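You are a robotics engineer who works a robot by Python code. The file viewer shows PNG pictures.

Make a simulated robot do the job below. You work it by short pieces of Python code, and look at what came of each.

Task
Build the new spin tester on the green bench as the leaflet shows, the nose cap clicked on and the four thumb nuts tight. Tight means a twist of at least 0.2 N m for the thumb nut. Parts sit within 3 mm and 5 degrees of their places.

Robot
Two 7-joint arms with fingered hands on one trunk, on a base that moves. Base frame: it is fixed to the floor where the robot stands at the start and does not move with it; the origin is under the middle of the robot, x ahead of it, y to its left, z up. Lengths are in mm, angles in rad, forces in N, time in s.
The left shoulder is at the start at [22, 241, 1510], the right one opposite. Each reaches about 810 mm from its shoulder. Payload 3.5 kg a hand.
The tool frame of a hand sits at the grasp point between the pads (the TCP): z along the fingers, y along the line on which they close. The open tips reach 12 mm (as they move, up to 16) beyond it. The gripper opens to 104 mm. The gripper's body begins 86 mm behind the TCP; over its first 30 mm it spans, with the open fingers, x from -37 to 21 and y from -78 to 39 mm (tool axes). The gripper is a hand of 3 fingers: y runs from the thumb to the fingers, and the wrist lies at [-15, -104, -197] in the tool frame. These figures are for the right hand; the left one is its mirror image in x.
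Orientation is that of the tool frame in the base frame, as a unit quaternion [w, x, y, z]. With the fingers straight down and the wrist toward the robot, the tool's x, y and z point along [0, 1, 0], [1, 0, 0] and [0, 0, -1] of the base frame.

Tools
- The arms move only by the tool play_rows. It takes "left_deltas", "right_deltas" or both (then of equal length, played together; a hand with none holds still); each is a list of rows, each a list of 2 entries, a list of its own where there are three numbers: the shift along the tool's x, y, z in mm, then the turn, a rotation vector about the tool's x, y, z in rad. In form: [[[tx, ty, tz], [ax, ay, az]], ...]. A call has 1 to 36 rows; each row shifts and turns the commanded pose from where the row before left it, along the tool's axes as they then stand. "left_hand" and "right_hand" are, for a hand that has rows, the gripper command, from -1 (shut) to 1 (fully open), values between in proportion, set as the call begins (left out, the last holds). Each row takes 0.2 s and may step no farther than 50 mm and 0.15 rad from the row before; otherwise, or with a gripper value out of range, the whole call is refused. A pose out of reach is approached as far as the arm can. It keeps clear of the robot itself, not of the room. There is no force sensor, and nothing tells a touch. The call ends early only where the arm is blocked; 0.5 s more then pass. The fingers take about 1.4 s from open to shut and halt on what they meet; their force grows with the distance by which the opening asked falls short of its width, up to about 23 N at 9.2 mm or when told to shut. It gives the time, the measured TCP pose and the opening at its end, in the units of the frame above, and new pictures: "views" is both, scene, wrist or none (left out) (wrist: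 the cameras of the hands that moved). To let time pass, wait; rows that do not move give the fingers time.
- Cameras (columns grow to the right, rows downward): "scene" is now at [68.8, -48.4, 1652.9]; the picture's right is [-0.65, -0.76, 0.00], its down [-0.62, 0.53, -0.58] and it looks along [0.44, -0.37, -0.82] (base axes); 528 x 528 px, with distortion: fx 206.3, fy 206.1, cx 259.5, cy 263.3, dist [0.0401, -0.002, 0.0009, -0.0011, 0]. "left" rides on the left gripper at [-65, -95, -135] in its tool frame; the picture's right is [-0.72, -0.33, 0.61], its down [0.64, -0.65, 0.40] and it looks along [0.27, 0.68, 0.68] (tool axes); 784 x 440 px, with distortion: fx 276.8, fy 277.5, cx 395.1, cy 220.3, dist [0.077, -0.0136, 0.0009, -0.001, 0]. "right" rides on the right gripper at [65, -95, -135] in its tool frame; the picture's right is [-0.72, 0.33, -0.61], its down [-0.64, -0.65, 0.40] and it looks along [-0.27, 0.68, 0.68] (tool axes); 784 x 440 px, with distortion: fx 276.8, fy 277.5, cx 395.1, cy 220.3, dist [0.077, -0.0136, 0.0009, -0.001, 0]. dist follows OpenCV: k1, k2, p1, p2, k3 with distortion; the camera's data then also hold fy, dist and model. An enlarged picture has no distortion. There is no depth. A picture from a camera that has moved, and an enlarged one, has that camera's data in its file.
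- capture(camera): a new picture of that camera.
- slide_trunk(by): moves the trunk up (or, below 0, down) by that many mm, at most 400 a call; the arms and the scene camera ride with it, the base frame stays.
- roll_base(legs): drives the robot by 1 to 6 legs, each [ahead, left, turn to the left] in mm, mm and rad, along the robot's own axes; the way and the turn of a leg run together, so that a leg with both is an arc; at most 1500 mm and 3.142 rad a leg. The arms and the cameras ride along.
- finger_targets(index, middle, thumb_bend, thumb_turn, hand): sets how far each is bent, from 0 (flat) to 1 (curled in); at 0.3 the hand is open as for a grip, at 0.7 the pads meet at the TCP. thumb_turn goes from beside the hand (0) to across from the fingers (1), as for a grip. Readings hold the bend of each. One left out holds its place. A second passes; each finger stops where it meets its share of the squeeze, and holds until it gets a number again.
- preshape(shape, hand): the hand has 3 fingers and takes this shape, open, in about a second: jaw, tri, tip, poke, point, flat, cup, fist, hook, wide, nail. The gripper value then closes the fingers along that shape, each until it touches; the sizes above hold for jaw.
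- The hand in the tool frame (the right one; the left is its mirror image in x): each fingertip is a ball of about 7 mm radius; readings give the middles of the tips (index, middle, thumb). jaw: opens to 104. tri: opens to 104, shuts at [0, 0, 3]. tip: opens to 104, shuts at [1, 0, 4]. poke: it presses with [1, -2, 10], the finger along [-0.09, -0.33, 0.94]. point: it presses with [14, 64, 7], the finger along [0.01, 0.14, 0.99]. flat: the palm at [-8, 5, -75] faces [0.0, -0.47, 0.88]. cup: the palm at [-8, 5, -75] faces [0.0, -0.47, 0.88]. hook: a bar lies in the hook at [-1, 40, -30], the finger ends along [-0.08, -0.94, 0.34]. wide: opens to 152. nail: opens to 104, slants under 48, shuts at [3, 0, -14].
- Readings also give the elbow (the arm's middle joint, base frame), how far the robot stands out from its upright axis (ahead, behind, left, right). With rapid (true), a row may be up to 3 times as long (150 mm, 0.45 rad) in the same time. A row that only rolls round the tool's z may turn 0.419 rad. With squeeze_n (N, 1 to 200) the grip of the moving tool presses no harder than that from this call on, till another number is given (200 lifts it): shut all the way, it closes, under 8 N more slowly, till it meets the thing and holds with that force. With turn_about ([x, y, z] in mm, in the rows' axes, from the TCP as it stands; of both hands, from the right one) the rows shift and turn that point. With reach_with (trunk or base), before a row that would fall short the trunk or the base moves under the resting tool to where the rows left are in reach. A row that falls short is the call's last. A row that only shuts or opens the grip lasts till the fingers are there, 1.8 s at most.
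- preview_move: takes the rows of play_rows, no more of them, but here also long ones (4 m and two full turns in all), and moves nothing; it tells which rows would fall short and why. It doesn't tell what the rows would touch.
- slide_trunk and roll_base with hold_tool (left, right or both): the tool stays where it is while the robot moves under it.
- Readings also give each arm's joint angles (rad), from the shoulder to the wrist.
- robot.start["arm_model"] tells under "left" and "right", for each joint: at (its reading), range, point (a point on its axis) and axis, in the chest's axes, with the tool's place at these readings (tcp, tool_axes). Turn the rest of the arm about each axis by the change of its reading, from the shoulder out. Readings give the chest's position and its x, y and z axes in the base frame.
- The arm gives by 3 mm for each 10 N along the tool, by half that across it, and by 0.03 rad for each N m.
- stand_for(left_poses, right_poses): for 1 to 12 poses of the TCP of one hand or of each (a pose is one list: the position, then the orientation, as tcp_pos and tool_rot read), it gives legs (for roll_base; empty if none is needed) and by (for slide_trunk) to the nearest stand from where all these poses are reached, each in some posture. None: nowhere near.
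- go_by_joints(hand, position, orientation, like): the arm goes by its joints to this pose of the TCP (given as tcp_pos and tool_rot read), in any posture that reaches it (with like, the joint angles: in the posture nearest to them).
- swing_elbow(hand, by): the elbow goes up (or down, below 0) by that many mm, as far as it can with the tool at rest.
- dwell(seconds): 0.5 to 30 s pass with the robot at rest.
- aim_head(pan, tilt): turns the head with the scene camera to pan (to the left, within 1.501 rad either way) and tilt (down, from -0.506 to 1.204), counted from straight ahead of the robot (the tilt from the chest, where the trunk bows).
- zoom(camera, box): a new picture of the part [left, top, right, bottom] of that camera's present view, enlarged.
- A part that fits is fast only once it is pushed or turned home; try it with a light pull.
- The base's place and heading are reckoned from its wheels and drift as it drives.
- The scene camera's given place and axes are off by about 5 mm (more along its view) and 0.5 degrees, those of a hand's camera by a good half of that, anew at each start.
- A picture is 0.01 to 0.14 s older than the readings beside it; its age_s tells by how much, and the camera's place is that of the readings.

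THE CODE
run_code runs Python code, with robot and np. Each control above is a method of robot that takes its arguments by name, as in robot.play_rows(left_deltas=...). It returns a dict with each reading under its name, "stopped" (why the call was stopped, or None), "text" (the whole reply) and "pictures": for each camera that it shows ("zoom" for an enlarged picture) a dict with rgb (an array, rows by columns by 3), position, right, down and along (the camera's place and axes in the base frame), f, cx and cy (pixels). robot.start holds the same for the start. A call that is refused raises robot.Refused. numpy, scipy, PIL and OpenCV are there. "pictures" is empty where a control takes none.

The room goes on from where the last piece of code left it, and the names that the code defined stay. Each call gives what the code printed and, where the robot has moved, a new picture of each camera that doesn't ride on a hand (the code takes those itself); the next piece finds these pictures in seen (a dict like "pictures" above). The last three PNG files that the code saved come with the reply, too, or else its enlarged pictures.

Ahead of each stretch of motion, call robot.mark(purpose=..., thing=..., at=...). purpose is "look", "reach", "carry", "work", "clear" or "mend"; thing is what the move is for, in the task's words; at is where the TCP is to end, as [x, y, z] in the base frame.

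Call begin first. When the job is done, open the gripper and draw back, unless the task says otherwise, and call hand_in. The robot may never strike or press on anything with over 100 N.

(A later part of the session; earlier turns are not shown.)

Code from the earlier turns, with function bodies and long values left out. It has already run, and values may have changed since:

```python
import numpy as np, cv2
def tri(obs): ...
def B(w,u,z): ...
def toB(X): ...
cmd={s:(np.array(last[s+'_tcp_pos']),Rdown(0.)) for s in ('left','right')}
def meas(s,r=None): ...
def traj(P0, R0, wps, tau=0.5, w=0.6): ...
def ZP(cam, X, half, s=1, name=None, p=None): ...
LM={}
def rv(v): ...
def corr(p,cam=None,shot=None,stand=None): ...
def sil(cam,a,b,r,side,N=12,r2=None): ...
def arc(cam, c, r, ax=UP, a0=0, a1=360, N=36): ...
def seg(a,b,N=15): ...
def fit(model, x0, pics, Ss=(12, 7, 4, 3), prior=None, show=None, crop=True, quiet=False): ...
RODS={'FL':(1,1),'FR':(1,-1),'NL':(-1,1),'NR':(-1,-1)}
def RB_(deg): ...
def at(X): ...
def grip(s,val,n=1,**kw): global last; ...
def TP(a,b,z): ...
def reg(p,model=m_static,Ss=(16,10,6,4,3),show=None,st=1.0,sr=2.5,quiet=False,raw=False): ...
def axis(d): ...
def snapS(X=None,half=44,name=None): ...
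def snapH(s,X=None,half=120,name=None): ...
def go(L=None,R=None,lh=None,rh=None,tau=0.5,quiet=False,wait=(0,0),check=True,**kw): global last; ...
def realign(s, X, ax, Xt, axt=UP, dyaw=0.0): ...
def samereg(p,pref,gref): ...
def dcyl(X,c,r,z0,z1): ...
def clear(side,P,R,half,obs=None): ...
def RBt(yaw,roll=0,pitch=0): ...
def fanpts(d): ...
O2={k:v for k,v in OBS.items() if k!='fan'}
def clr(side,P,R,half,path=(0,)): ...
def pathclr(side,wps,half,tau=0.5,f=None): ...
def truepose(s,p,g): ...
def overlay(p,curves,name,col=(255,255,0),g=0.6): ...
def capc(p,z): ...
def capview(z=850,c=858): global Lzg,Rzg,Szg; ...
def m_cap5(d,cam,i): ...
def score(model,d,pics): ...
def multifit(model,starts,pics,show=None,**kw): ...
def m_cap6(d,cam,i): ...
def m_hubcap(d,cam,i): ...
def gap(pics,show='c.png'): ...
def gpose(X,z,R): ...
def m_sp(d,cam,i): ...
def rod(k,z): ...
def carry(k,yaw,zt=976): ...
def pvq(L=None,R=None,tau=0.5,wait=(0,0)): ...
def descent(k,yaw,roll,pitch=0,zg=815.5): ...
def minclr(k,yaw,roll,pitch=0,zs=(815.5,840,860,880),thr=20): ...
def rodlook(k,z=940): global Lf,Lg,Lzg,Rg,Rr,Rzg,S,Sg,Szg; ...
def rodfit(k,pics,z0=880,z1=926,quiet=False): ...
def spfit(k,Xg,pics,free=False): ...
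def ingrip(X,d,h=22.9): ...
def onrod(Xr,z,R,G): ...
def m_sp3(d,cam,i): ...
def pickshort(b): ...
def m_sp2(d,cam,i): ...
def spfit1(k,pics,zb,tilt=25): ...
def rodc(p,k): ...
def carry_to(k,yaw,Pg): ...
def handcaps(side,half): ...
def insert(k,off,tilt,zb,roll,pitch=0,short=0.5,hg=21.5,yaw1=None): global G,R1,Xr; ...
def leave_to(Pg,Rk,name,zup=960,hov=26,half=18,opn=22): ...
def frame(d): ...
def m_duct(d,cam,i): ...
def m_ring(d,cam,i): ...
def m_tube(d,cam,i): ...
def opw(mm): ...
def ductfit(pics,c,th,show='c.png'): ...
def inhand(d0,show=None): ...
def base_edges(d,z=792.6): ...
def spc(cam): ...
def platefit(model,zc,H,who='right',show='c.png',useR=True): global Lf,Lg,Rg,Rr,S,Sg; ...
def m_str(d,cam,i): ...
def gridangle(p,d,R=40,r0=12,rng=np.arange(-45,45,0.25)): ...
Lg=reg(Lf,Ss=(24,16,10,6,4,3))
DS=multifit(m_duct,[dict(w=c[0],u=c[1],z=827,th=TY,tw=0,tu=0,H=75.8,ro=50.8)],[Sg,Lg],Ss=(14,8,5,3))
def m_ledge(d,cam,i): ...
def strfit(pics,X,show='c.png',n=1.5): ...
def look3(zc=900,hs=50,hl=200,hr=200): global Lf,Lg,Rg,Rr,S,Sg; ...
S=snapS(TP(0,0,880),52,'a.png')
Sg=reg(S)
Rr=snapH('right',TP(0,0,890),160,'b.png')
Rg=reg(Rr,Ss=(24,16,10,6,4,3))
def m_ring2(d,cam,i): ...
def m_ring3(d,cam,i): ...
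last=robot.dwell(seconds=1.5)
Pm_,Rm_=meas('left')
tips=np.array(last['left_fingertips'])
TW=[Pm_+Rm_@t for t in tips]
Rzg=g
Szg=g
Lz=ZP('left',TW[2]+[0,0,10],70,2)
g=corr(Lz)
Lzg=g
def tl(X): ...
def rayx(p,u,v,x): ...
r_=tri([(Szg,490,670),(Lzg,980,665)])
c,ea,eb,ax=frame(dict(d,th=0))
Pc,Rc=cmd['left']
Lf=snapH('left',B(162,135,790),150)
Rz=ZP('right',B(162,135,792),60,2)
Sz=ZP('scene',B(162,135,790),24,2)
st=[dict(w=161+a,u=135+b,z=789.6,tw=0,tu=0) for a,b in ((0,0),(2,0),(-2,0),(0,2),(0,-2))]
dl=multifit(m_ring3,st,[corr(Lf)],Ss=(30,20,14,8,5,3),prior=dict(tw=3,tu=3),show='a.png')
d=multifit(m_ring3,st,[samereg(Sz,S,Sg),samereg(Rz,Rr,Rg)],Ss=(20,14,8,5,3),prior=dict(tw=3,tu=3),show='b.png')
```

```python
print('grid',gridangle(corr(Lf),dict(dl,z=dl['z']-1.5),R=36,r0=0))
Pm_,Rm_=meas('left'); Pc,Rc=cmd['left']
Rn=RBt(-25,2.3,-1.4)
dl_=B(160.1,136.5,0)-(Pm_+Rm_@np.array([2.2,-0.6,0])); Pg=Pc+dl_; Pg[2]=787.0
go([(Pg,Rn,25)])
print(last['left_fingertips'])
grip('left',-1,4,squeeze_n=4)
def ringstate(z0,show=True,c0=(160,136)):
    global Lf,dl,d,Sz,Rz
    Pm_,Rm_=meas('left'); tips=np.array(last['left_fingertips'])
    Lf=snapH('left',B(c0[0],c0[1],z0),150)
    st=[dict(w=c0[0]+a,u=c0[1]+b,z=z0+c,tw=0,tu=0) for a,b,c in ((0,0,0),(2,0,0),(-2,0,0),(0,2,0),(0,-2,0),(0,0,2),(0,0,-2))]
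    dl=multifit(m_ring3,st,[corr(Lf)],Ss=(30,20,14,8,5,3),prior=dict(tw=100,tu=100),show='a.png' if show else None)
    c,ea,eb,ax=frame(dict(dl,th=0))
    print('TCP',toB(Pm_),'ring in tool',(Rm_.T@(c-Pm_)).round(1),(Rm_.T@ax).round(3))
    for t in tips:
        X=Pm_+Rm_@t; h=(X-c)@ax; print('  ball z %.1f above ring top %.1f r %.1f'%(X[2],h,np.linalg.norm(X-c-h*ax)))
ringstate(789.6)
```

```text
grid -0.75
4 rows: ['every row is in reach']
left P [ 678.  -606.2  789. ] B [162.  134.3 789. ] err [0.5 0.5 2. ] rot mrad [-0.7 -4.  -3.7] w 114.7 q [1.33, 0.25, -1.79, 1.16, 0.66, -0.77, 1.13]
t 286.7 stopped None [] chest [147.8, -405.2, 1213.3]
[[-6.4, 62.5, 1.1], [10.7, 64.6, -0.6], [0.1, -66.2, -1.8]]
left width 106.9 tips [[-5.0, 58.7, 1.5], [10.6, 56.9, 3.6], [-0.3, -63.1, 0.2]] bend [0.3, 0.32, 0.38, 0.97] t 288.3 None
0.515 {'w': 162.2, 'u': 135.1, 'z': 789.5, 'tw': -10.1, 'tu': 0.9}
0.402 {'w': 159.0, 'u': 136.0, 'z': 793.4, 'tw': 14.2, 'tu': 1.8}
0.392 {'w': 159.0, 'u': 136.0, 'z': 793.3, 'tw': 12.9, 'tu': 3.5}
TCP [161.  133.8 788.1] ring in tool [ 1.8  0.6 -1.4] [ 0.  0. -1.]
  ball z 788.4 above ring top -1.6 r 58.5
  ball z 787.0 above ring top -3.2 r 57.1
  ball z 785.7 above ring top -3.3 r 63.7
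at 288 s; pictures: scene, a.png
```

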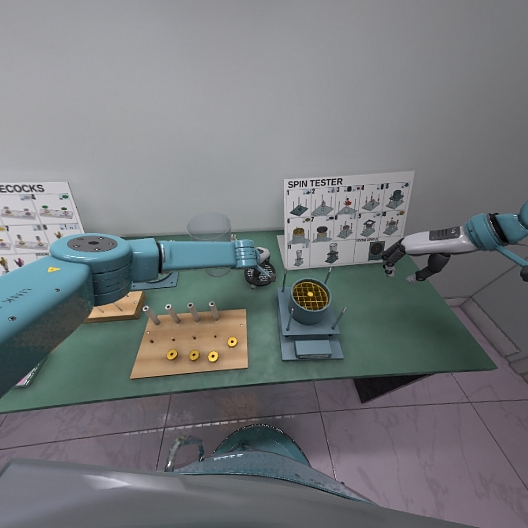

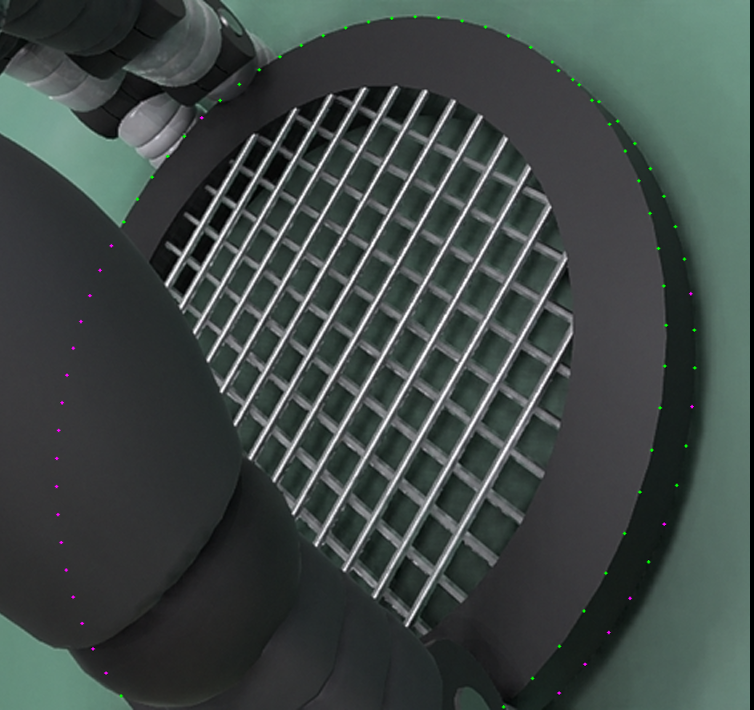

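```python
robot.mark(purpose='carry',thing='mesh ring',at=[float(x) for x in B(-10,16,910)])
Pc,Rc=cmd['left']; Rp=rv([0,0,np.radians(-1.6)])@Rc; G_=np.array([1.8,-0.6,-1.4])
Ph=B(DS['w'],DS['u'],918)-Rp@G_
wl=[(Pc+[0,0,25],Rc,90),(np.r_[Pc[:2],972],Rc,260),(np.r_[Ph[:2],975],Rp,260),(Ph+[0,0,20],Rp,160),(Ph,Rp,70)]
pathclr('left',wl,62)
tr=traj(*cmd['left'],wl,0.5)
for P,R in tr:
    c=P+R@G_; print(toB(c).round(0),[round(float(np.linalg.norm((c-rod(k,0))[:2])-55-3)) for k in RODS])
```

```text
14 {'FL': (18.8, 'cam', 0), 'FR': (14.7, 'i2', 12), 'NL': (24.3, 't3', 11), 'NR': (67.2, 't2', 13), 'mot': (66.8, 't3', 13), 'shaft': (62.7, 't3', 13), 'w1': (248.1, 'x', 0), 'w2': (198.6, 'x', 0), 'w3': (152.6, 'x', 0), 'w4': (112.8, 'x', 0), 'tube': (49.1, 'x', 0), 'duct': (4.6, 't3', 13), 'fan': (59.6, 't3', 13)}
[162. 136. 792.] [67, 156, 178, 235]
[162. 136. 805.] [67, 156, 178, 235]
[162. 136. 835.] [67, 156, 178, 235]
[162. 136. 880.] [67, 156, 178, 235]
[160. 134. 928.] [65, 155, 176, 233]
[145. 124. 960.] [47, 138, 159, 215]
[115. 103. 974.] [10, 105, 125, 178]
[ 74.  74. 975.] [-37, 65, 83, 128]
[ 33.  46. 975.] [-24, 35, 47, 78]
[  4.  26. 967.] [10, 26, 30, 43]
[ -9.  17. 949.] [26, 27, 27, 27]
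[-10.  16. 930.] [27, 27, 27, 26]
[-10.  16. 921.] [27, 27, 27, 26]
[-10.  16. 918.] [27, 27, 27, 26]
at 288 s; pictures: none, as the robot has not moved
```

```python
go(wl)
print(last['left_fingertips'])
ringstate(918,c0=(-10,16))
S=snapS(TP(0,0,880),52,'b.png'); Sg=reg(S); Rr=snapH('right',TP(0,0,890),160,'c.png'); Rg=reg(Rr,Ss=(24,16,10,6,4,3))
st=[dict(dl,w=dl['w']+a,u=dl['u']+b,z=dl['z']+c) for a,b,c in ((0,0,0),(2,0,0),(-2,0,0),(0,2,0),(0,-2,0),(0,0,2),(0,0,-2))]
d=multifit(m_ring3,st,[Sg,Rg],Ss=(20,14,8,5,3),prior=dict(tw=100,tu=100),show='a.png')
```

```text
14 rows: ['every row is in reach']
left P [ 477.5 -672.1  915.3] B [-12.2  15.1 915.3] err [-1.7  1.5 -1.2] rot mrad [ 2.8 -0.4 -4.4] w 107.3 q [1.57, 0.02, -1.78, 1.7, 0.74, -1.36, 1.54]
t 291.4 stopped None [] chest [147.9, -405.3, 1212.8]
[[-6.2, 57.6, 3.0], [10.7, 56.0, 4.0], [-1.1, -62.8, -0.9]]
0.538 {'w': -12.2, 'u': 16.4, 'z': 916.8, 'tw': -5.0, 'tu': -17.3}
0.475 {'w': -13.7, 'u': 16.7, 'z': 919.6, 'tw': 2.0, 'tu': -39.9}
0.475 {'w': -13.7, 'u': 16.7, 'z': 919.6, 'tw': 2.0, 'tu': -39.9}
TCP [-12.2  15.1 915.3] ring in tool [ 1.2 -0.5 -1.5] [ 0.  0. -1.]
  ball z 913.4 above ring top -3.2 r 58.7
  ball z 913.0 above ring top -3.8 r 57.5
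  ball z 914.7 above ring top -2.3 r 62.3
{'x': (1.75, 0.31), 'y': (2.66, 0.33), 'z': (-1.88, 0.3), 'a': (-6.89, 0.62), 'b': (2.85, 0.58), 'c': (-1.15, 0.52)} inl 186 / 344
{'x': (-0.05, 0.16), 'y': (1.41, 0.16), 'z': (1.04, 0.19), 'a': (-8.68, 0.55), 'b': (-1.04, 0.55), 'c': (0.61, 0.34)} inl 227 / 344
0.691 {'w': -12.9, 'u': 16.0, 'z': 916.7, 'tw': -1.7, 'tu': -9.7}
0.691 {'w': -12.9, 'u': 16.0, 'z': 916.7, 'tw': -1.7, 'tu': -9.7}
0.691 {'w': -12.9, 'u': 16.0, 'z': 916.7, 'tw': -1.7, 'tu': -9.7}
at 291 s; pictures: scene, b.png, c.png, a.png
```

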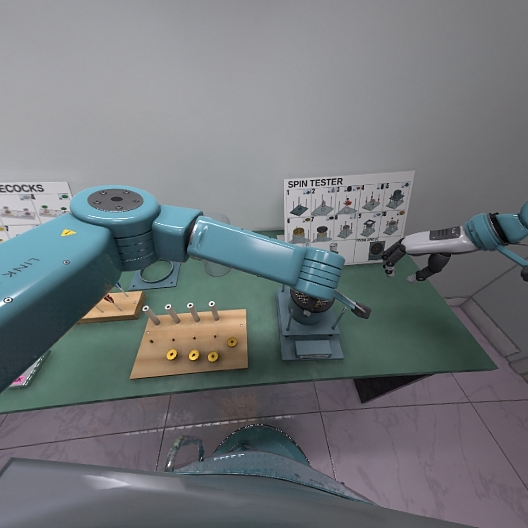

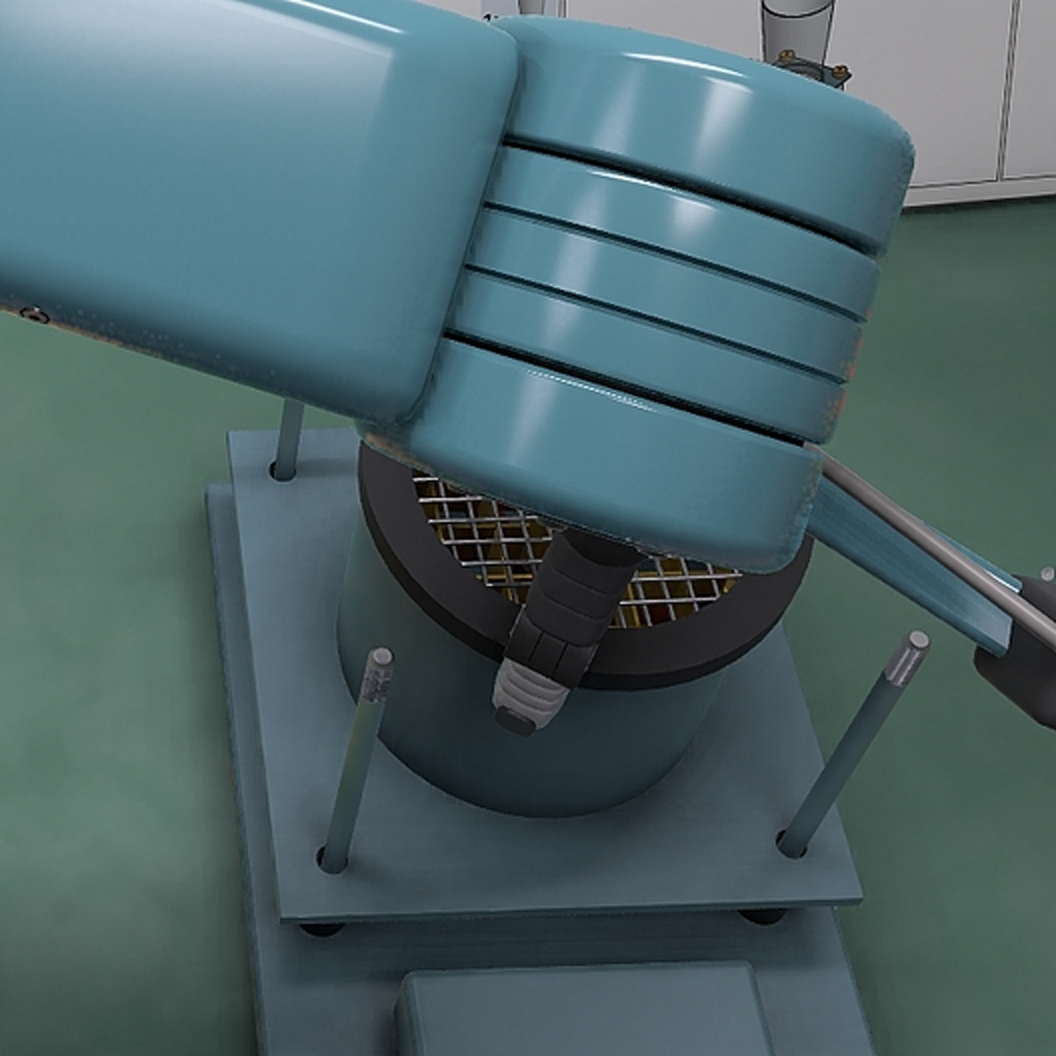

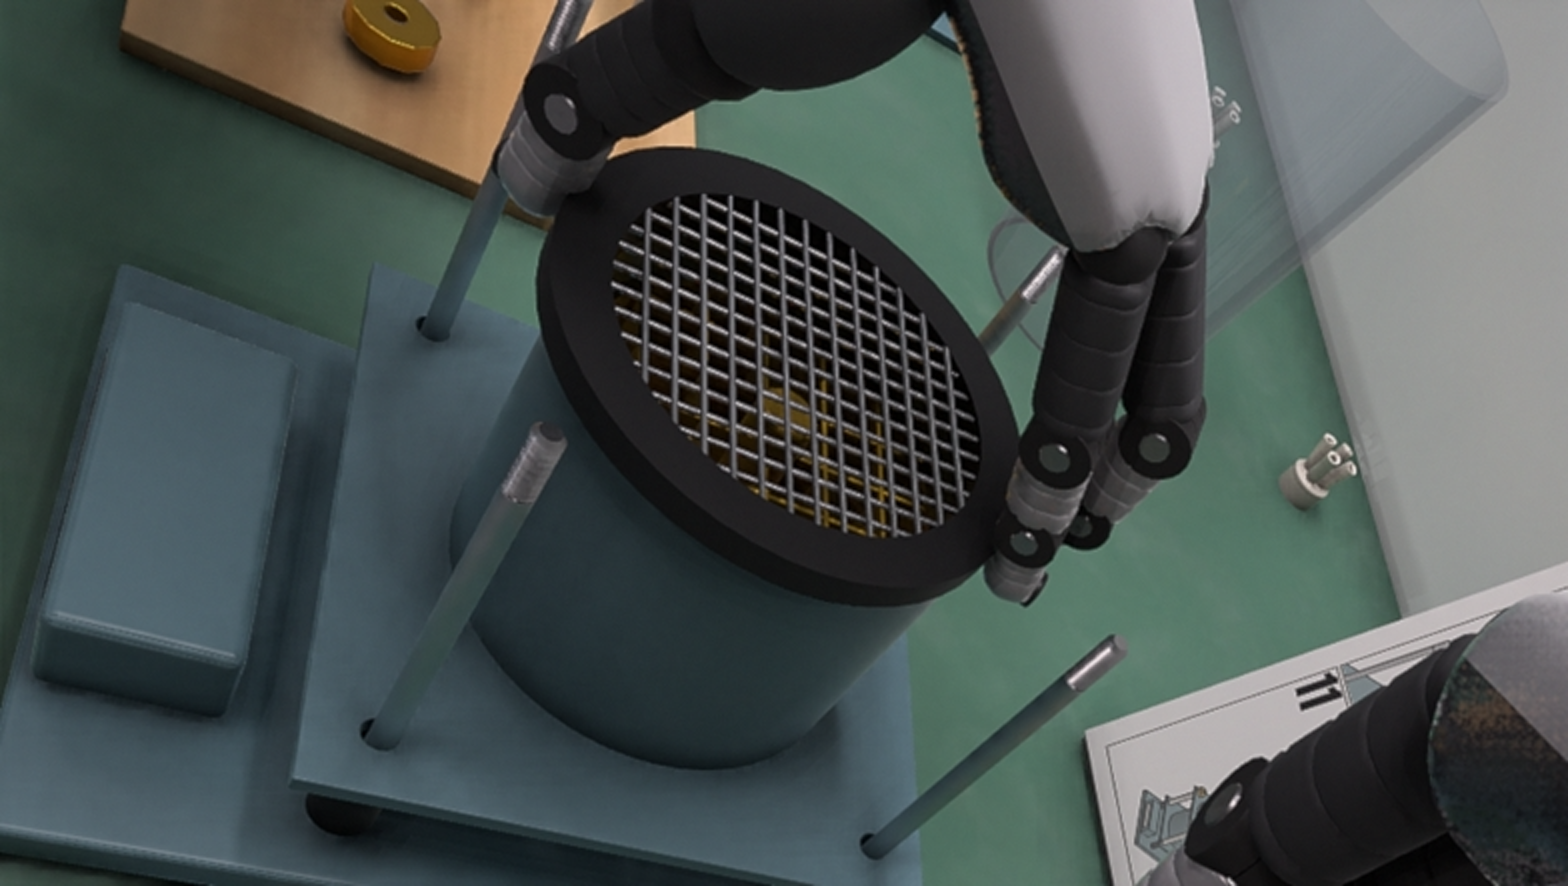

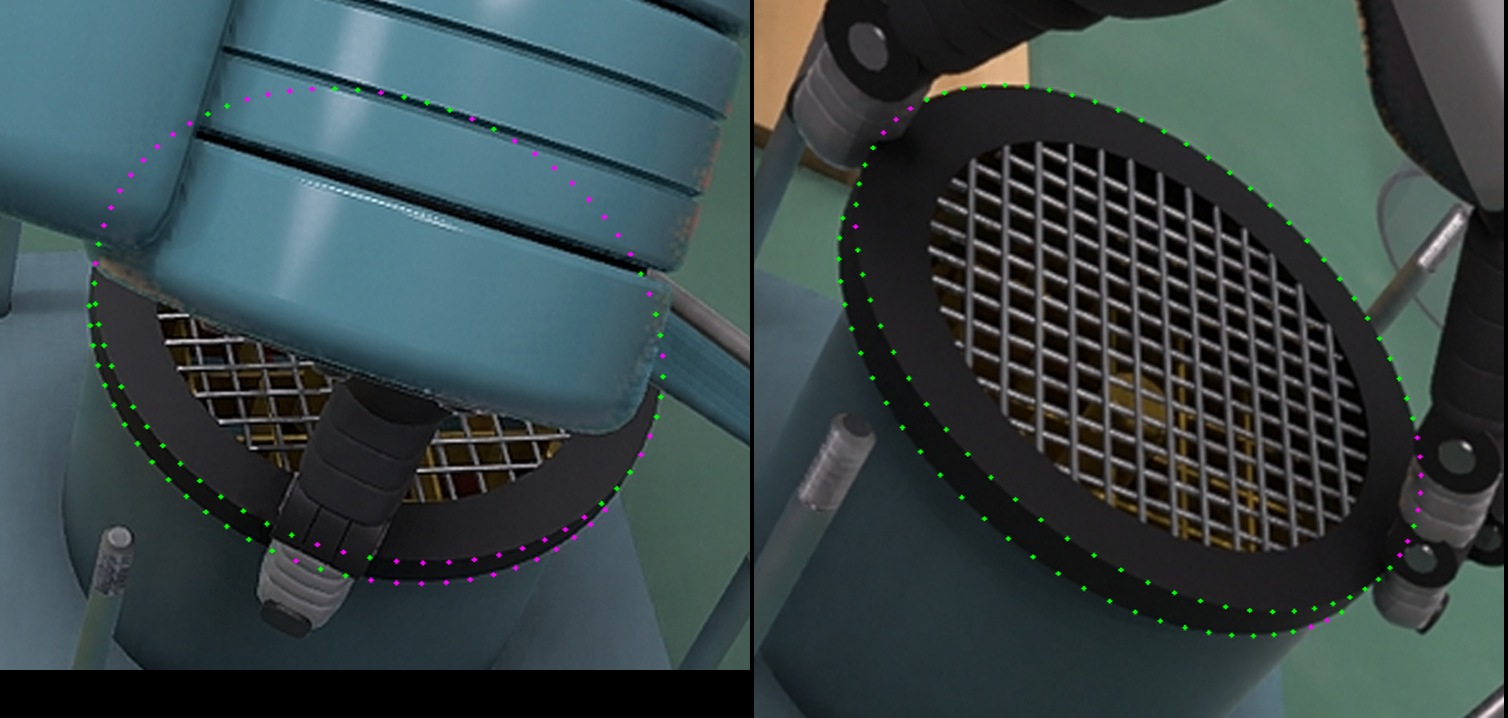

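```python
X=B(-12.4,16.15,916.7); ax=axis(dict(tw=-3,tu=-11))
Pn,Rn=realign('left',X,ax,B(DS['w'],DS['u'],913.9))
go([(Pn,Rn,15)])
def ringlook(z0):
    global S,Sg,Rr,Rg,Lf,Lg,d
    S=snapS(TP(0,0,880),52); Sg=reg(S,quiet=True); Rr=snapH('right',TP(0,0,890),160); Rg=reg(Rr,Ss=(24,16,10,6,4,3),quiet=True)
    Lf=snapH('left',TP(0,0,890),220); Lg=reg(Lf,Ss=(24,16,10,6,4,3))
    st=[dict(w=-10+a,u=16+b,z=z0+c,tw=0,tu=0) for a,b,c in ((0,0,0),(1.5,0,0),(-1.5,0,0),(0,0,1.5),(0,0,-1.5))]
    for nm,pp in (('R',[Rg]),('L',[Lg])):
        print(nm); multifit(m_ring3,st[:1],pp,Ss=(20,14,8,5,3),prior=dict(tw=100,tu=100))
    d=multifit(m_ring3,st,[Sg,Rg,Lg],Ss=(20,14,8,5,3),prior=dict(tw=100,tu=100),show='a.png')
ringlook(914)
dd=fit(m_duct,dict(DS),[Sg,Rg,Lg],Ss=(8,5,3),show='b.png',prior={k:(2 if k in 'wuz' else 1) for k in DS})
```

```text
4 rows: ['every row is in reach']
left P [ 480.6 -674.6  912.5] B [ -8.5  13.6 912.5] err [-0.9 -0.2 -1.3] rot mrad [ 2.  -2.2 -4.6] w 106.8 q [1.56, 0.03, -1.78, 1.69, 0.73, -1.34, 1.54]
t 292.4 stopped None [] chest [147.9, -405.3, 1212.8]
{'x': (-0.3, 0.09), 'y': (-0.39, 0.11), 'z': (0.64, 0.1), 'a': (-9.4, 0.56), 'b': (3.88, 0.43), 'c': (1.38, 0.53)} inl 123 / 344
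R
0.882 {'w': -9.3, 'u': 16.9, 'z': 913.4, 'tw': -8.5, 'tu': -3.8}
L
0.656 {'w': -9.2, 'u': 16.5, 'z': 913.2, 'tw': -8.1, 'tu': -0.6}
0.653 {'w': -9.4, 'u': 16.5, 'z': 913.7, 'tw': -6.2, 'tu': -3.1}
0.653 {'w': -9.4, 'u': 16.5, 'z': 913.7, 'tw': -6.2, 'tu': -3.1}
0.653 {'w': -9.4, 'u': 16.5, 'z': 913.7, 'tw': -6.2, 'tu': -3.1}
{'w': (-9.94, 0.03), 'u': (16.13, 0.02), 'z': (826.83, 0.05), 'th': (-2.3, 0.02), 'tw': (-1.86, 0.51), 'tu': (1.64, 0.48), 'H': (75.16, 0.07), 'ro': (50.86, 0.03)} inl 410 / 852
at 292 s; pictures: scene, a.png
```

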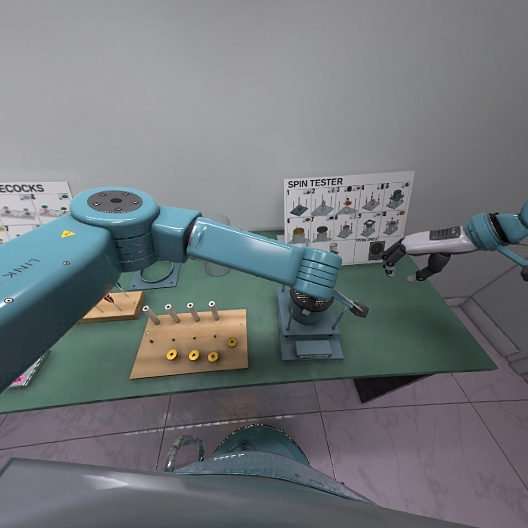

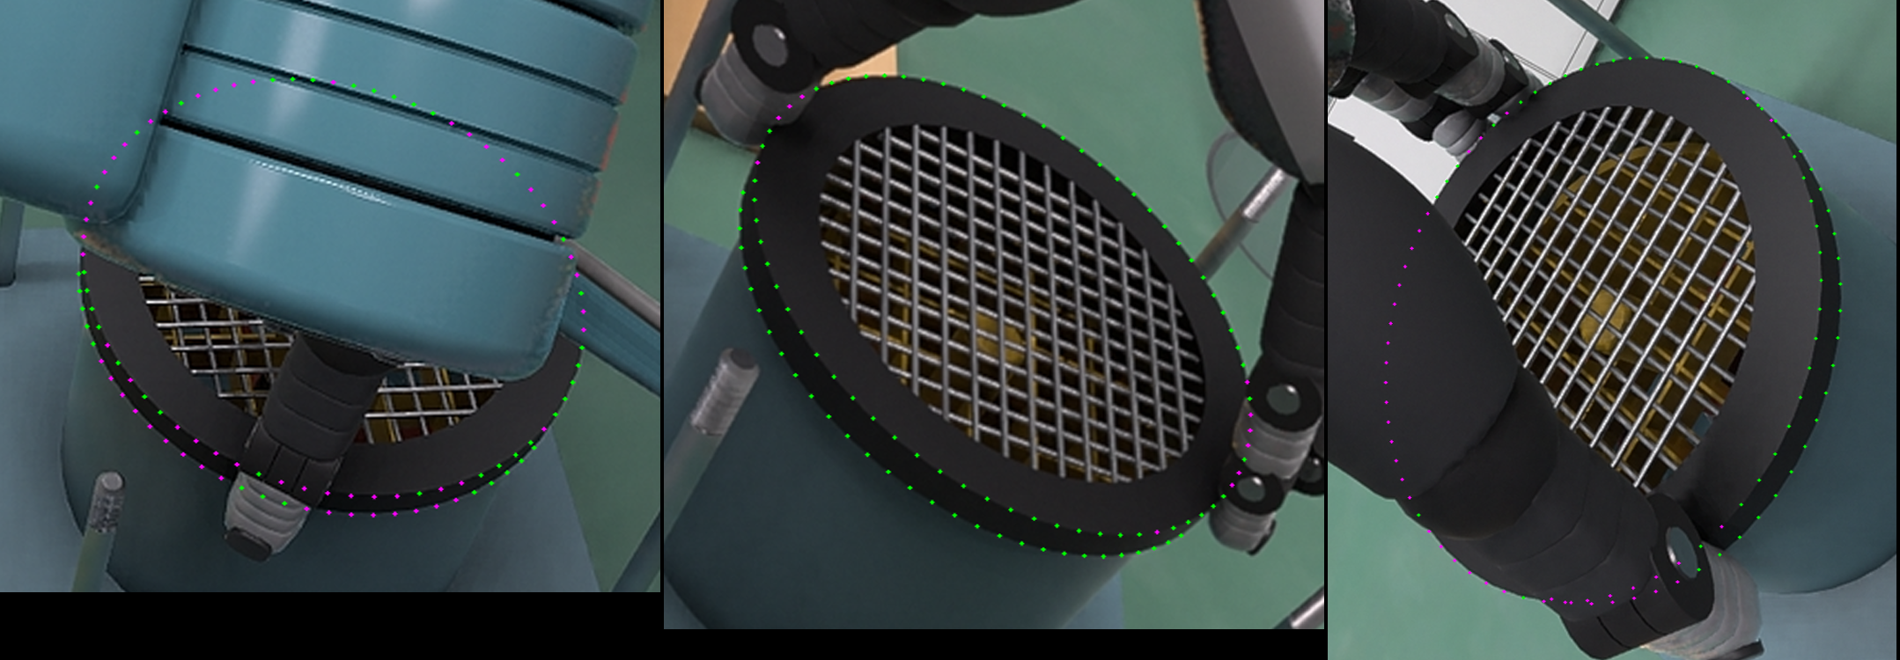

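```python
X=B(-9.3,16.6,913.6); ax=axis(dict(tw=-7,tu=-3))
Pn,Rn=realign('left',X,ax,B(-9.95,16.1,910.2))
go([(Pn+[0,0,2.4],Rn,10),(Pn,Rn,8)])
ringlook(911); print(last['left_fingertips'])
```

```text
5 rows: ['every row is in reach']
left P [ 478.9 -673.9  910.8] B [-10.3  13.8 910.8] err [-1.8  0.8  0.4] rot mrad [-0.3 -2.4 -7.2] w 104.8 q [1.56, 0.03, -1.78, 1.69, 0.72, -1.33, 1.54]
t 293.7 stopped None [] chest [147.8, -405.2, 1212.8]
{'x': (-0.56, 0.09), 'y': (0.31, 0.13), 'z': (-0.06, 0.11), 'a': (-7.21, 0.67), 'b': (3.32, 0.45), 'c': (-0.21, 0.54)} inl 103 / 344
R
0.879 {'w': -10.8, 'u': 16.9, 'z': 910.0, 'tw': -4.9, 'tu': 4.1}
L
0.652 {'w': -10.8, 'u': 16.4, 'z': 910.3, 'tw': -3.8, 'tu': 6.9}
0.683 {'w': -10.9, 'u': 16.3, 'z': 910.4, 'tw': -2.1, 'tu': 5.2}
0.683 {'w': -10.9, 'u': 16.3, 'z': 910.4, 'tw': -2.1, 'tu': 5.2}
0.683 {'w': -10.9, 'u': 16.3, 'z': 910.4, 'tw': -2.1, 'tu': 5.2}
[[-6.2, 57.6, 3.0], [10.7, 56.0, 4.0], [-0.1, -63.8, 0.1]]
at 294 s; pictures: scene, a.png
```

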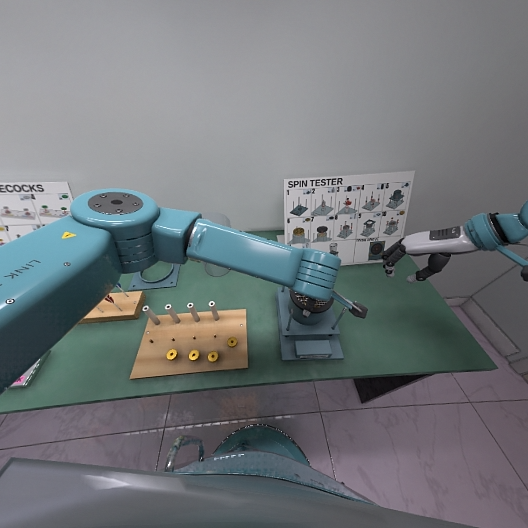

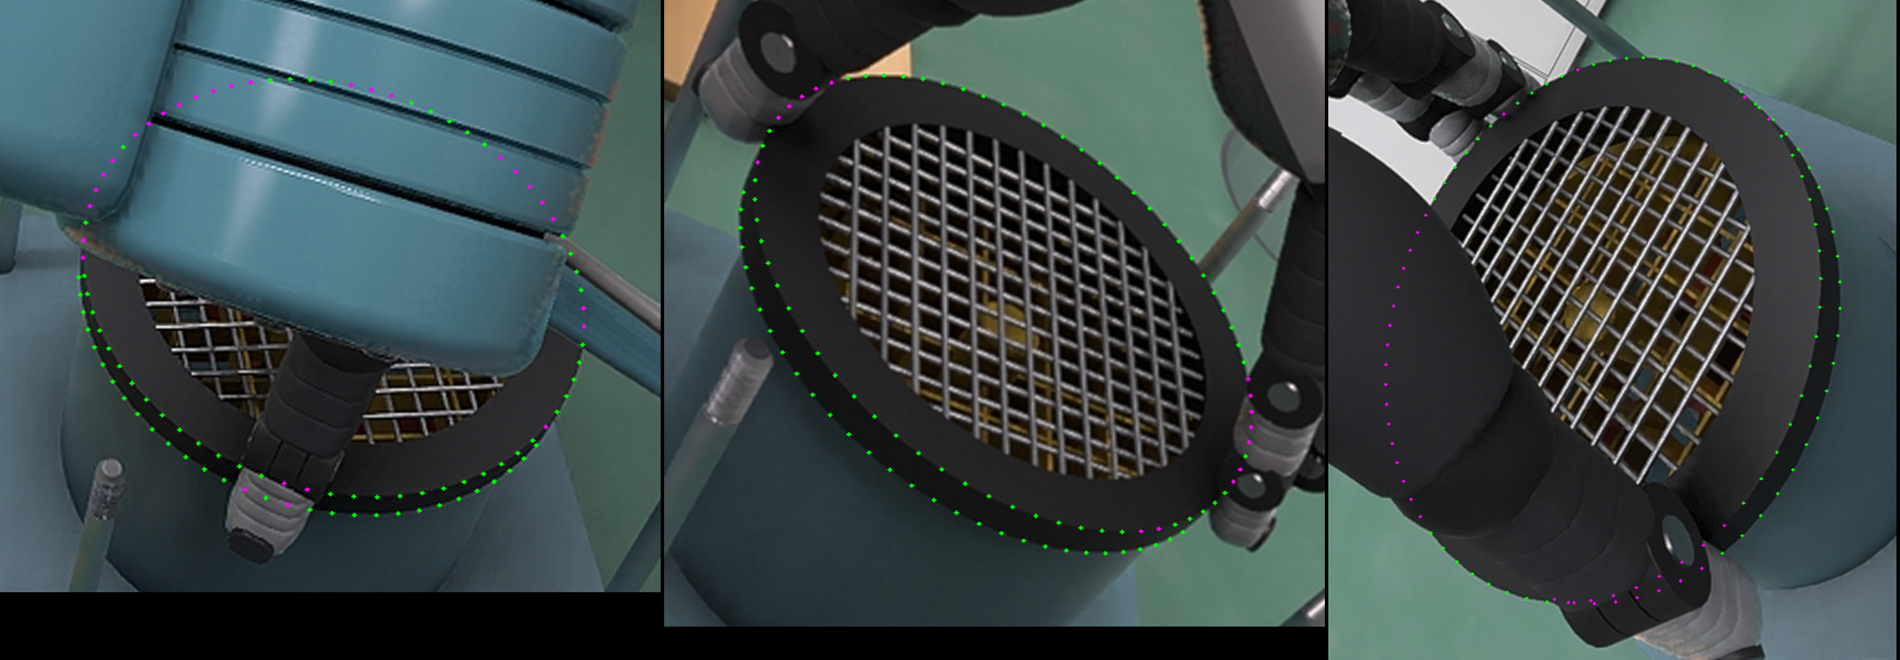

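```python
O2['duct']=(np.r_[B(-10,16,0)[:2],0],51,822,903); O2['mesh']=(np.r_[B(-10.8,16.4,0)[:2],0],55,902,910.5)
for k in ('mot','shaft'): O2.pop(k,None)
ch=(np.array(last['chest position']),np.array(last['chest axes']).T if np.array(last['chest axes']).shape==(3,3) else None)
print(last['chest axes'])
for k in RODS:
    print(k)
    for yw in (-120,-100,-88,-70,-55,-40):
        R=RB_(yw); P=gpose(rod(k,0),902,R); c={a:b for a,b in clr('left',P,R,11).items() if a!=k and a!='fan'}; m=min(c,key=lambda a:c[a][0])
        ok=pvq([(gpose(rod(k,0),1025,R),R,400,2),(P,R,400,2)])
        print('  ',yw,m,c[m],ok)
```

```text
[[0.8899, -0.4396, -0.1219], [0.4429, 0.8966, 0.0], [0.1093, -0.054, 0.9925]]
FL
   -120 mesh (2.4, 'i2') True
   -100 mesh (2.4, 'i2') True
   -88 mesh (3.8, 'i2') True
   -70 mesh (7.7, 'i2') True
   -55 mesh (12.2, 'i2') True
   -40 mesh (16.9, 'i3') True
FR
   -120 mesh (15.7, 't2') False
   -100 mesh (9.7, 't2') True
   -88 mesh (7.1, 't2') True
   -70 mesh (4.6, 't2') True
   -55 mesh (4.1, 't2') True
   -40 mesh (4.9, 't2') True
NL
   -120 mesh (6.1, 'm2') True
   -100 mesh (1.7, 'm2') True
   -88 mesh (0.4, 'm2') True
   -70 mesh (0.3, 'm2') True
   -55 mesh (2.1, 'm2') True
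   -40 mesh (1.6, 'i2') True
NR
   -120 mesh (4.6, 't2') True
   -100 mesh (8.7, 't2') True
   -88 mesh (12.1, 't2') True
   -70 mesh (18.0, 't3') True
   -55 mesh (14.8, 'm2') True
   -40 mesh (9.7, 'm2') True
at 294 s; pictures: scene
```

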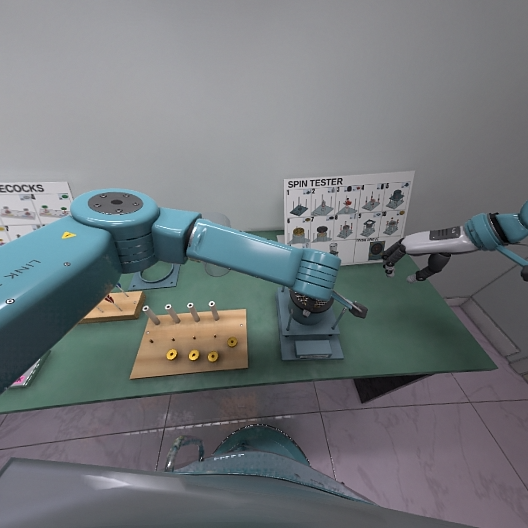

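```python
LY={'FR':-92,'NR':-75,'FL':-62,'NL':-122}
Pc,Rc=cmd['left']
robot.mark(purpose='clear',thing='mesh ring',at=at(Pc+[0,0,55]))
grip('left',opw(122),1,squeeze_n=20)
Rk=RB_(LY['FR']); Pg=gpose(LM['w4'],860,Rk)
wl=[(Pc+[0,0,22],Rc,100),(Pc+[0,0,62],Rc,160),(B(-8,140,972),RB_(-60),200,0.7),(Pg+[0,0,80],Rk,200,0.7),(Pg+[0,0,24],Rk,120)]
pathclr('left',wl,61)
tr=traj(*cmd['left'],wl,0.5); print([toB(P).round(0) for P,R in tr])
```

```text
left width 121.4 tips [[-6.0, 68.4, -2.3], [10.8, 67.9, -0.6], [0.0, -68.5, -4.2]] bend [0.25, 0.25, 0.0, 0.99] t 295.3 None
16 {'FL': (30.0, 'm3', 7), 'FR': (14.3, 'i2', 0), 'NL': (24.3, 't3', 3), 'NR': (66.3, 't1', 0), 'w1': (92.5, 't3', 15), 'w2': (38.0, 't3', 15), 'w3': (6.2, 't3', 15), 'w4': (46.7, 't3', 15), 'tube': (112.0, 'p2', 15), 'duct': (0.2, 't3', 0), 'mesh': (-6.5, 't3', 0), 'fan': (55.0, 't3', 0)}
[array([ -8.,  13., 914.]), array([ -8.,  13., 928.]), array([ -8.,  15., 950.]), array([ -8.,  27., 966.]), array([ -8.,  50., 972.]), array([ -8.,  79., 972.]), array([ -8., 108., 972.]), array([ -8., 138., 970.]), array([ -7., 169., 966.]), array([ -6., 201., 959.]), array([ -4., 233., 952.]), array([ -3., 259., 943.]), array([ -3., 272., 927.]), array([ -3., 274., 906.]), array([ -3., 274., 893.]), array([ -3., 274., 888.])]
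at 295 s; pictures: scene
```

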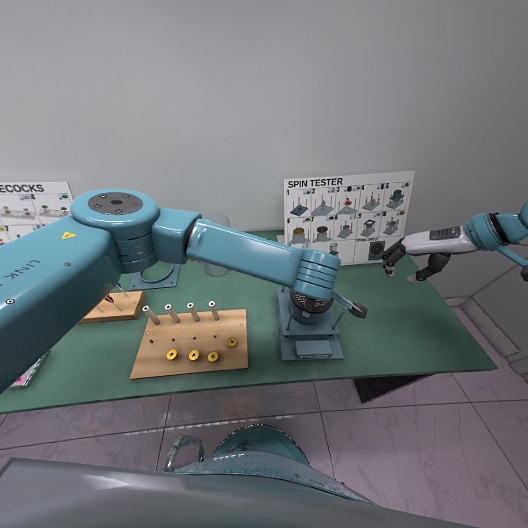

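```python
go([(Pc+[0,0,42],Rc,140)],tau=0.3,quiet=True)
robot.mark(purpose='reach',thing='long spacer',at=at(Pg))
wl=[(B(-8,45,972),RB_(-35),200,0.7),(B(-8,140,972),RB_(-60),220,0.7),(Pg+[0,0,80],Rk,220,0.7),(Pg+[0,0,24],Rk,120)]
pathclr('left',wl,40)
go(wl,lh=opw(32))
S=snapS(TP(0,0,880),52,'b.png'); Sg=reg(S); Rr=snapH('right',TP(0,0,890),160); Rg=reg(Rr,Ss=(24,16,10,6,4,3),quiet=True)
d=multifit(m_ring3,[dict(w=-10,u=16,z=910.3,tw=0,tu=0)],[Sg,Rg],Ss=(20,14,8,5,3),prior=dict(tw=100,tu=100))
print('grid',gridangle(Sg,dict(d,z=d['z']-1.5),R=36,r0=0))
def m_ls(d,cam,i):
    ax=axis(d); P=lambda h:B(d['w'],d['u'],d['z'])+ax*h; H=d.get('H',LH); r_=d.get('r',7.5)
    return [sil(cam,P(1),P(H-1),r_,s,24) for s in (-1,1)]+[arc(cam,P(0),r_,ax,-80,80,16),arc(cam,P(H),r_,ax,0,345,24)]
LH=85.3
Lf=snapH('left',LM['w4']-[0,0,35],130); c=toB(LM['w4'])
dl=fit(m_ls,dict(w=c[0],u=c[1],z=784.6,H=85.3,r=7.5,tw=0,tu=0),[corr(Lf)],Ss=(20,12,7,4,3),prior=dict(z=.01,tw=3,tu=3),show='a.png')
print(c,last['left_fingertips'])
```

```text
3 rows: ['every row is in reach']
14 {'FL': (34.5, 'm3', 3), 'FR': (38.3, 'i3', 0), 'NL': (30.9, 't3', 2), 'NR': (71.2, 't3', 0), 'w1': (111.0, 't2', 13), 'w2': (58.2, 't3', 13), 'w3': (9.0, 't3', 13), 'w4': (27.0, 't3', 13), 'tube': (112.0, 'p2', 13), 'duct': (38.9, 't3', 0), 'mesh': (31.4, 't3', 0), 'fan': (94.0, 'i3', 0)}
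14 rows: ['every row is in reach']
left P [ 559.1 -424.6  887.2] B [ -2.9 275.5 887.2] err [ 0.   1.2 -0.5] rot mrad [-0.6 -4.  -1.9] w 31.9 q [1.56, 0.98, -1.83, 1.92, 1.77, -0.7, -0.69]
t 299.4 stopped None [] chest [148.0, -405.2, 1212.5]
{'x': (1.21, 0.28), 'y': (2.64, 0.28), 'z': (-1.21, 0.27), 'a': (-6.82, 0.53), 'b': (2.82, 0.54), 'c': (0.47, 0.38)} inl 247 / 344
0.864 {'w': -11.4, 'u': 16.7, 'z': 910.6, 'tw': -2.2, 'tu': 4.4}
grid -1.25
{'w': (-0.67, 0.05), 'u': (273.91, 0.06), 'z': (784.6, 0.01), 'H': (84.38, 0.31), 'r': (7.5, 0.02), 'tw': (0.51, 1.49), 'tu': (0.62, 2.19)} inl 80 / 88
[ -0.1 274.8 870. ] [[-6.4, 22.8, 4.3], [11.9, 23.1, 3.7], [-0.7, -23.8, 3.4]]
at 299 s; pictures: scene, b.png, a.png
```

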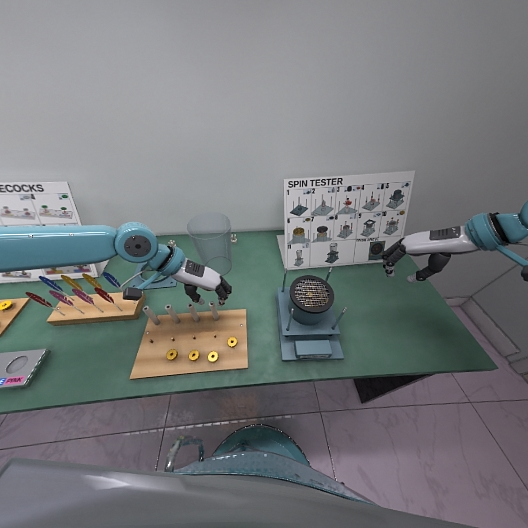

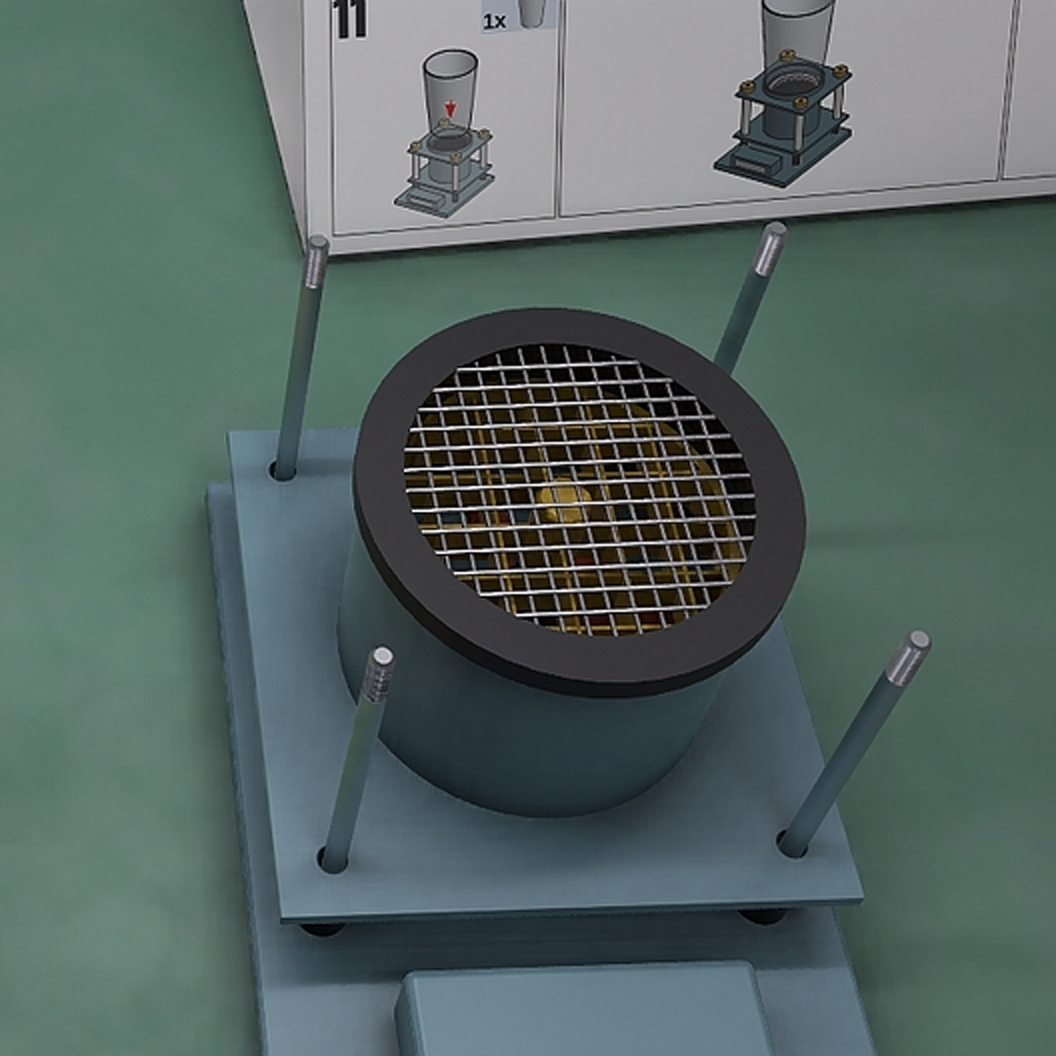

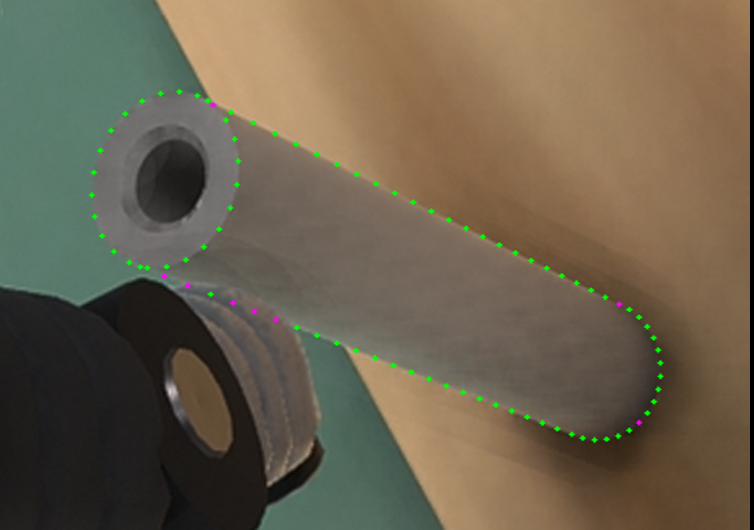

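```python
LH=84.8
def picklong(b,dl):
    global Pg
    c=toB(LM[b]); dv=np.array([dl['w'],dl['u']])-c[:2]; assert np.abs(dv).max()<3
    Rk=cmd['left'][1]; e=(meas('left')[0]-cmd['left'][0]); e[2]=0
    Pg=gpose(B(*(c[:2]+0.7*dv),0),859.5,Rk)-e*0.7
    go([(Pg,Rk,60)],None,tau=0.3,quiet=True)
    grip('left',-1,5,squeeze_n=6); O2.pop(b,None)
    assert last['left_width']>5
LSB=np.array([2.5,-0.5,78.6])   # spacer bottom in tool
def carrylong(k,zb=937.5):
    robot.mark(purpose='carry',thing='long spacer',at=at(rod(k,906)))
    Pc,R0=cmd['left']; Ph=rod(k,zb)-R0@LSB; pb=toB(Pc); hb=toB(Ph)
    Lw=[(Pc+[0,0,40],None,80),(B(pb[0],pb[1]-25,985),None,200),(B(0.5*(pb[0]+hb[0]),175,1036),R0,240),(np.r_[Ph[:2],1036],R0,240),(Ph,R0,55)]
    tr=traj(*cmd['left'],Lw,0.5); mc=1e9
    for (P,R),(P2,R2) in zip(tr[:-1],tr[1:]):
        for s in np.linspace(0,1,6):
            X=(P*(1-s)+P2*s)+R@LSB
            for kk,(c,r,z0,z1) in O2.items():
                if kk!=k: mc=min(mc,np.hypot(max(np.linalg.norm((X-c)[:2])-r-7.5,0),max(X[2]-z1,0)))
    print('spacer clearance',round(mc,1)); assert mc>8
    go(Lw,None,tau=0.5); print(last['left_fingertips'])
def m_lb(d,cam,i):
    ax=axis(d); P=lambda h:B(d['w'],d['u'],d['z'])+ax*h
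    return [sil(cam,P(1),P(62),7.5,s,24) for s in (-1,1)]+[arc(cam,P(0),7.5,ax,-80,80,20)]
def longlook(k,z=965):
    global S,Lf,Rr,Sg,Lg,Rg,Szg,Lzg,Rzg
    S=snapS(TP(0,0,880),52); Sg=reg(S,quiet=True); Sz=ZP('scene',rod(k,z-10),26,2); Szg=samereg(Sz,S,Sg)
    Lf=snapH('left',rod(k,900),200); Lg=reg(Lf,Ss=(24,16,10,6,4,3),quiet=True); Lz=ZP('left',rod(k,z),110,2); Lzg=samereg(Lz,Lf,Lg)
    Rr=snapH('right',TP(0,0,890),160); Rg=reg(Rr,Ss=(24,16,10,6,4,3),quiet=True); Rz=ZP('right',rod(k,z-10),85,2); Rzg=samereg(Rz,Rr,Rg)
picklong('w4',dl)
carrylong('FR')
longlook('FR')
P,R=meas('left'); c=toB(P+R@LSB); d0=dict(w=c[0],u=c[1],z=c[2],tw=0,tu=0)
for g,n in ((Szg,'a.png'),(Lzg,'b.png'),(Rzg,'c.png')): overlay(g,rodc(g,'FR')+m_lb(d0,g['position'],0),n)
```

```text
4 rows: ['every row is in reach']
left width 7.1 tips [[-5.9, 7.9, 4.4], [11.3, 8.0, 4.0], [0.5, -14.0, 3.2]] bend [0.69, 0.7, 0.66, 1.0] t 302.7 None
spacer clearance 26.2
16 rows: ['every row is in reach']
left P [ 514.7 -747.2 1016.5] B [  44.5  -46.6 1016.5] err [-1.1  0.2  0.4] rot mrad [-0.6 -4.  -3.9] w 5.2 q [1.72, -0.07, -1.63, 0.99, 1.91, -0.94, -0.48]
t 306.4 stopped None [] chest [147.9, -407.1, 1215.4]
[[-6.8, 8.5, 4.2], [11.3, 8.0, 4.0], [0.5, -14.0, 3.2]]
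code25:7: RuntimeWarning: invalid value encountered in sqrt
  n=c*v+side*np.sqrt(1-c*c)*s; t=np.linspace(0,1,N)[:,None]; return a+(b-a)*t+n*(r+(r2-r)*t)
at 306 s; pictures: scene, a.png, b.png, c.png
```

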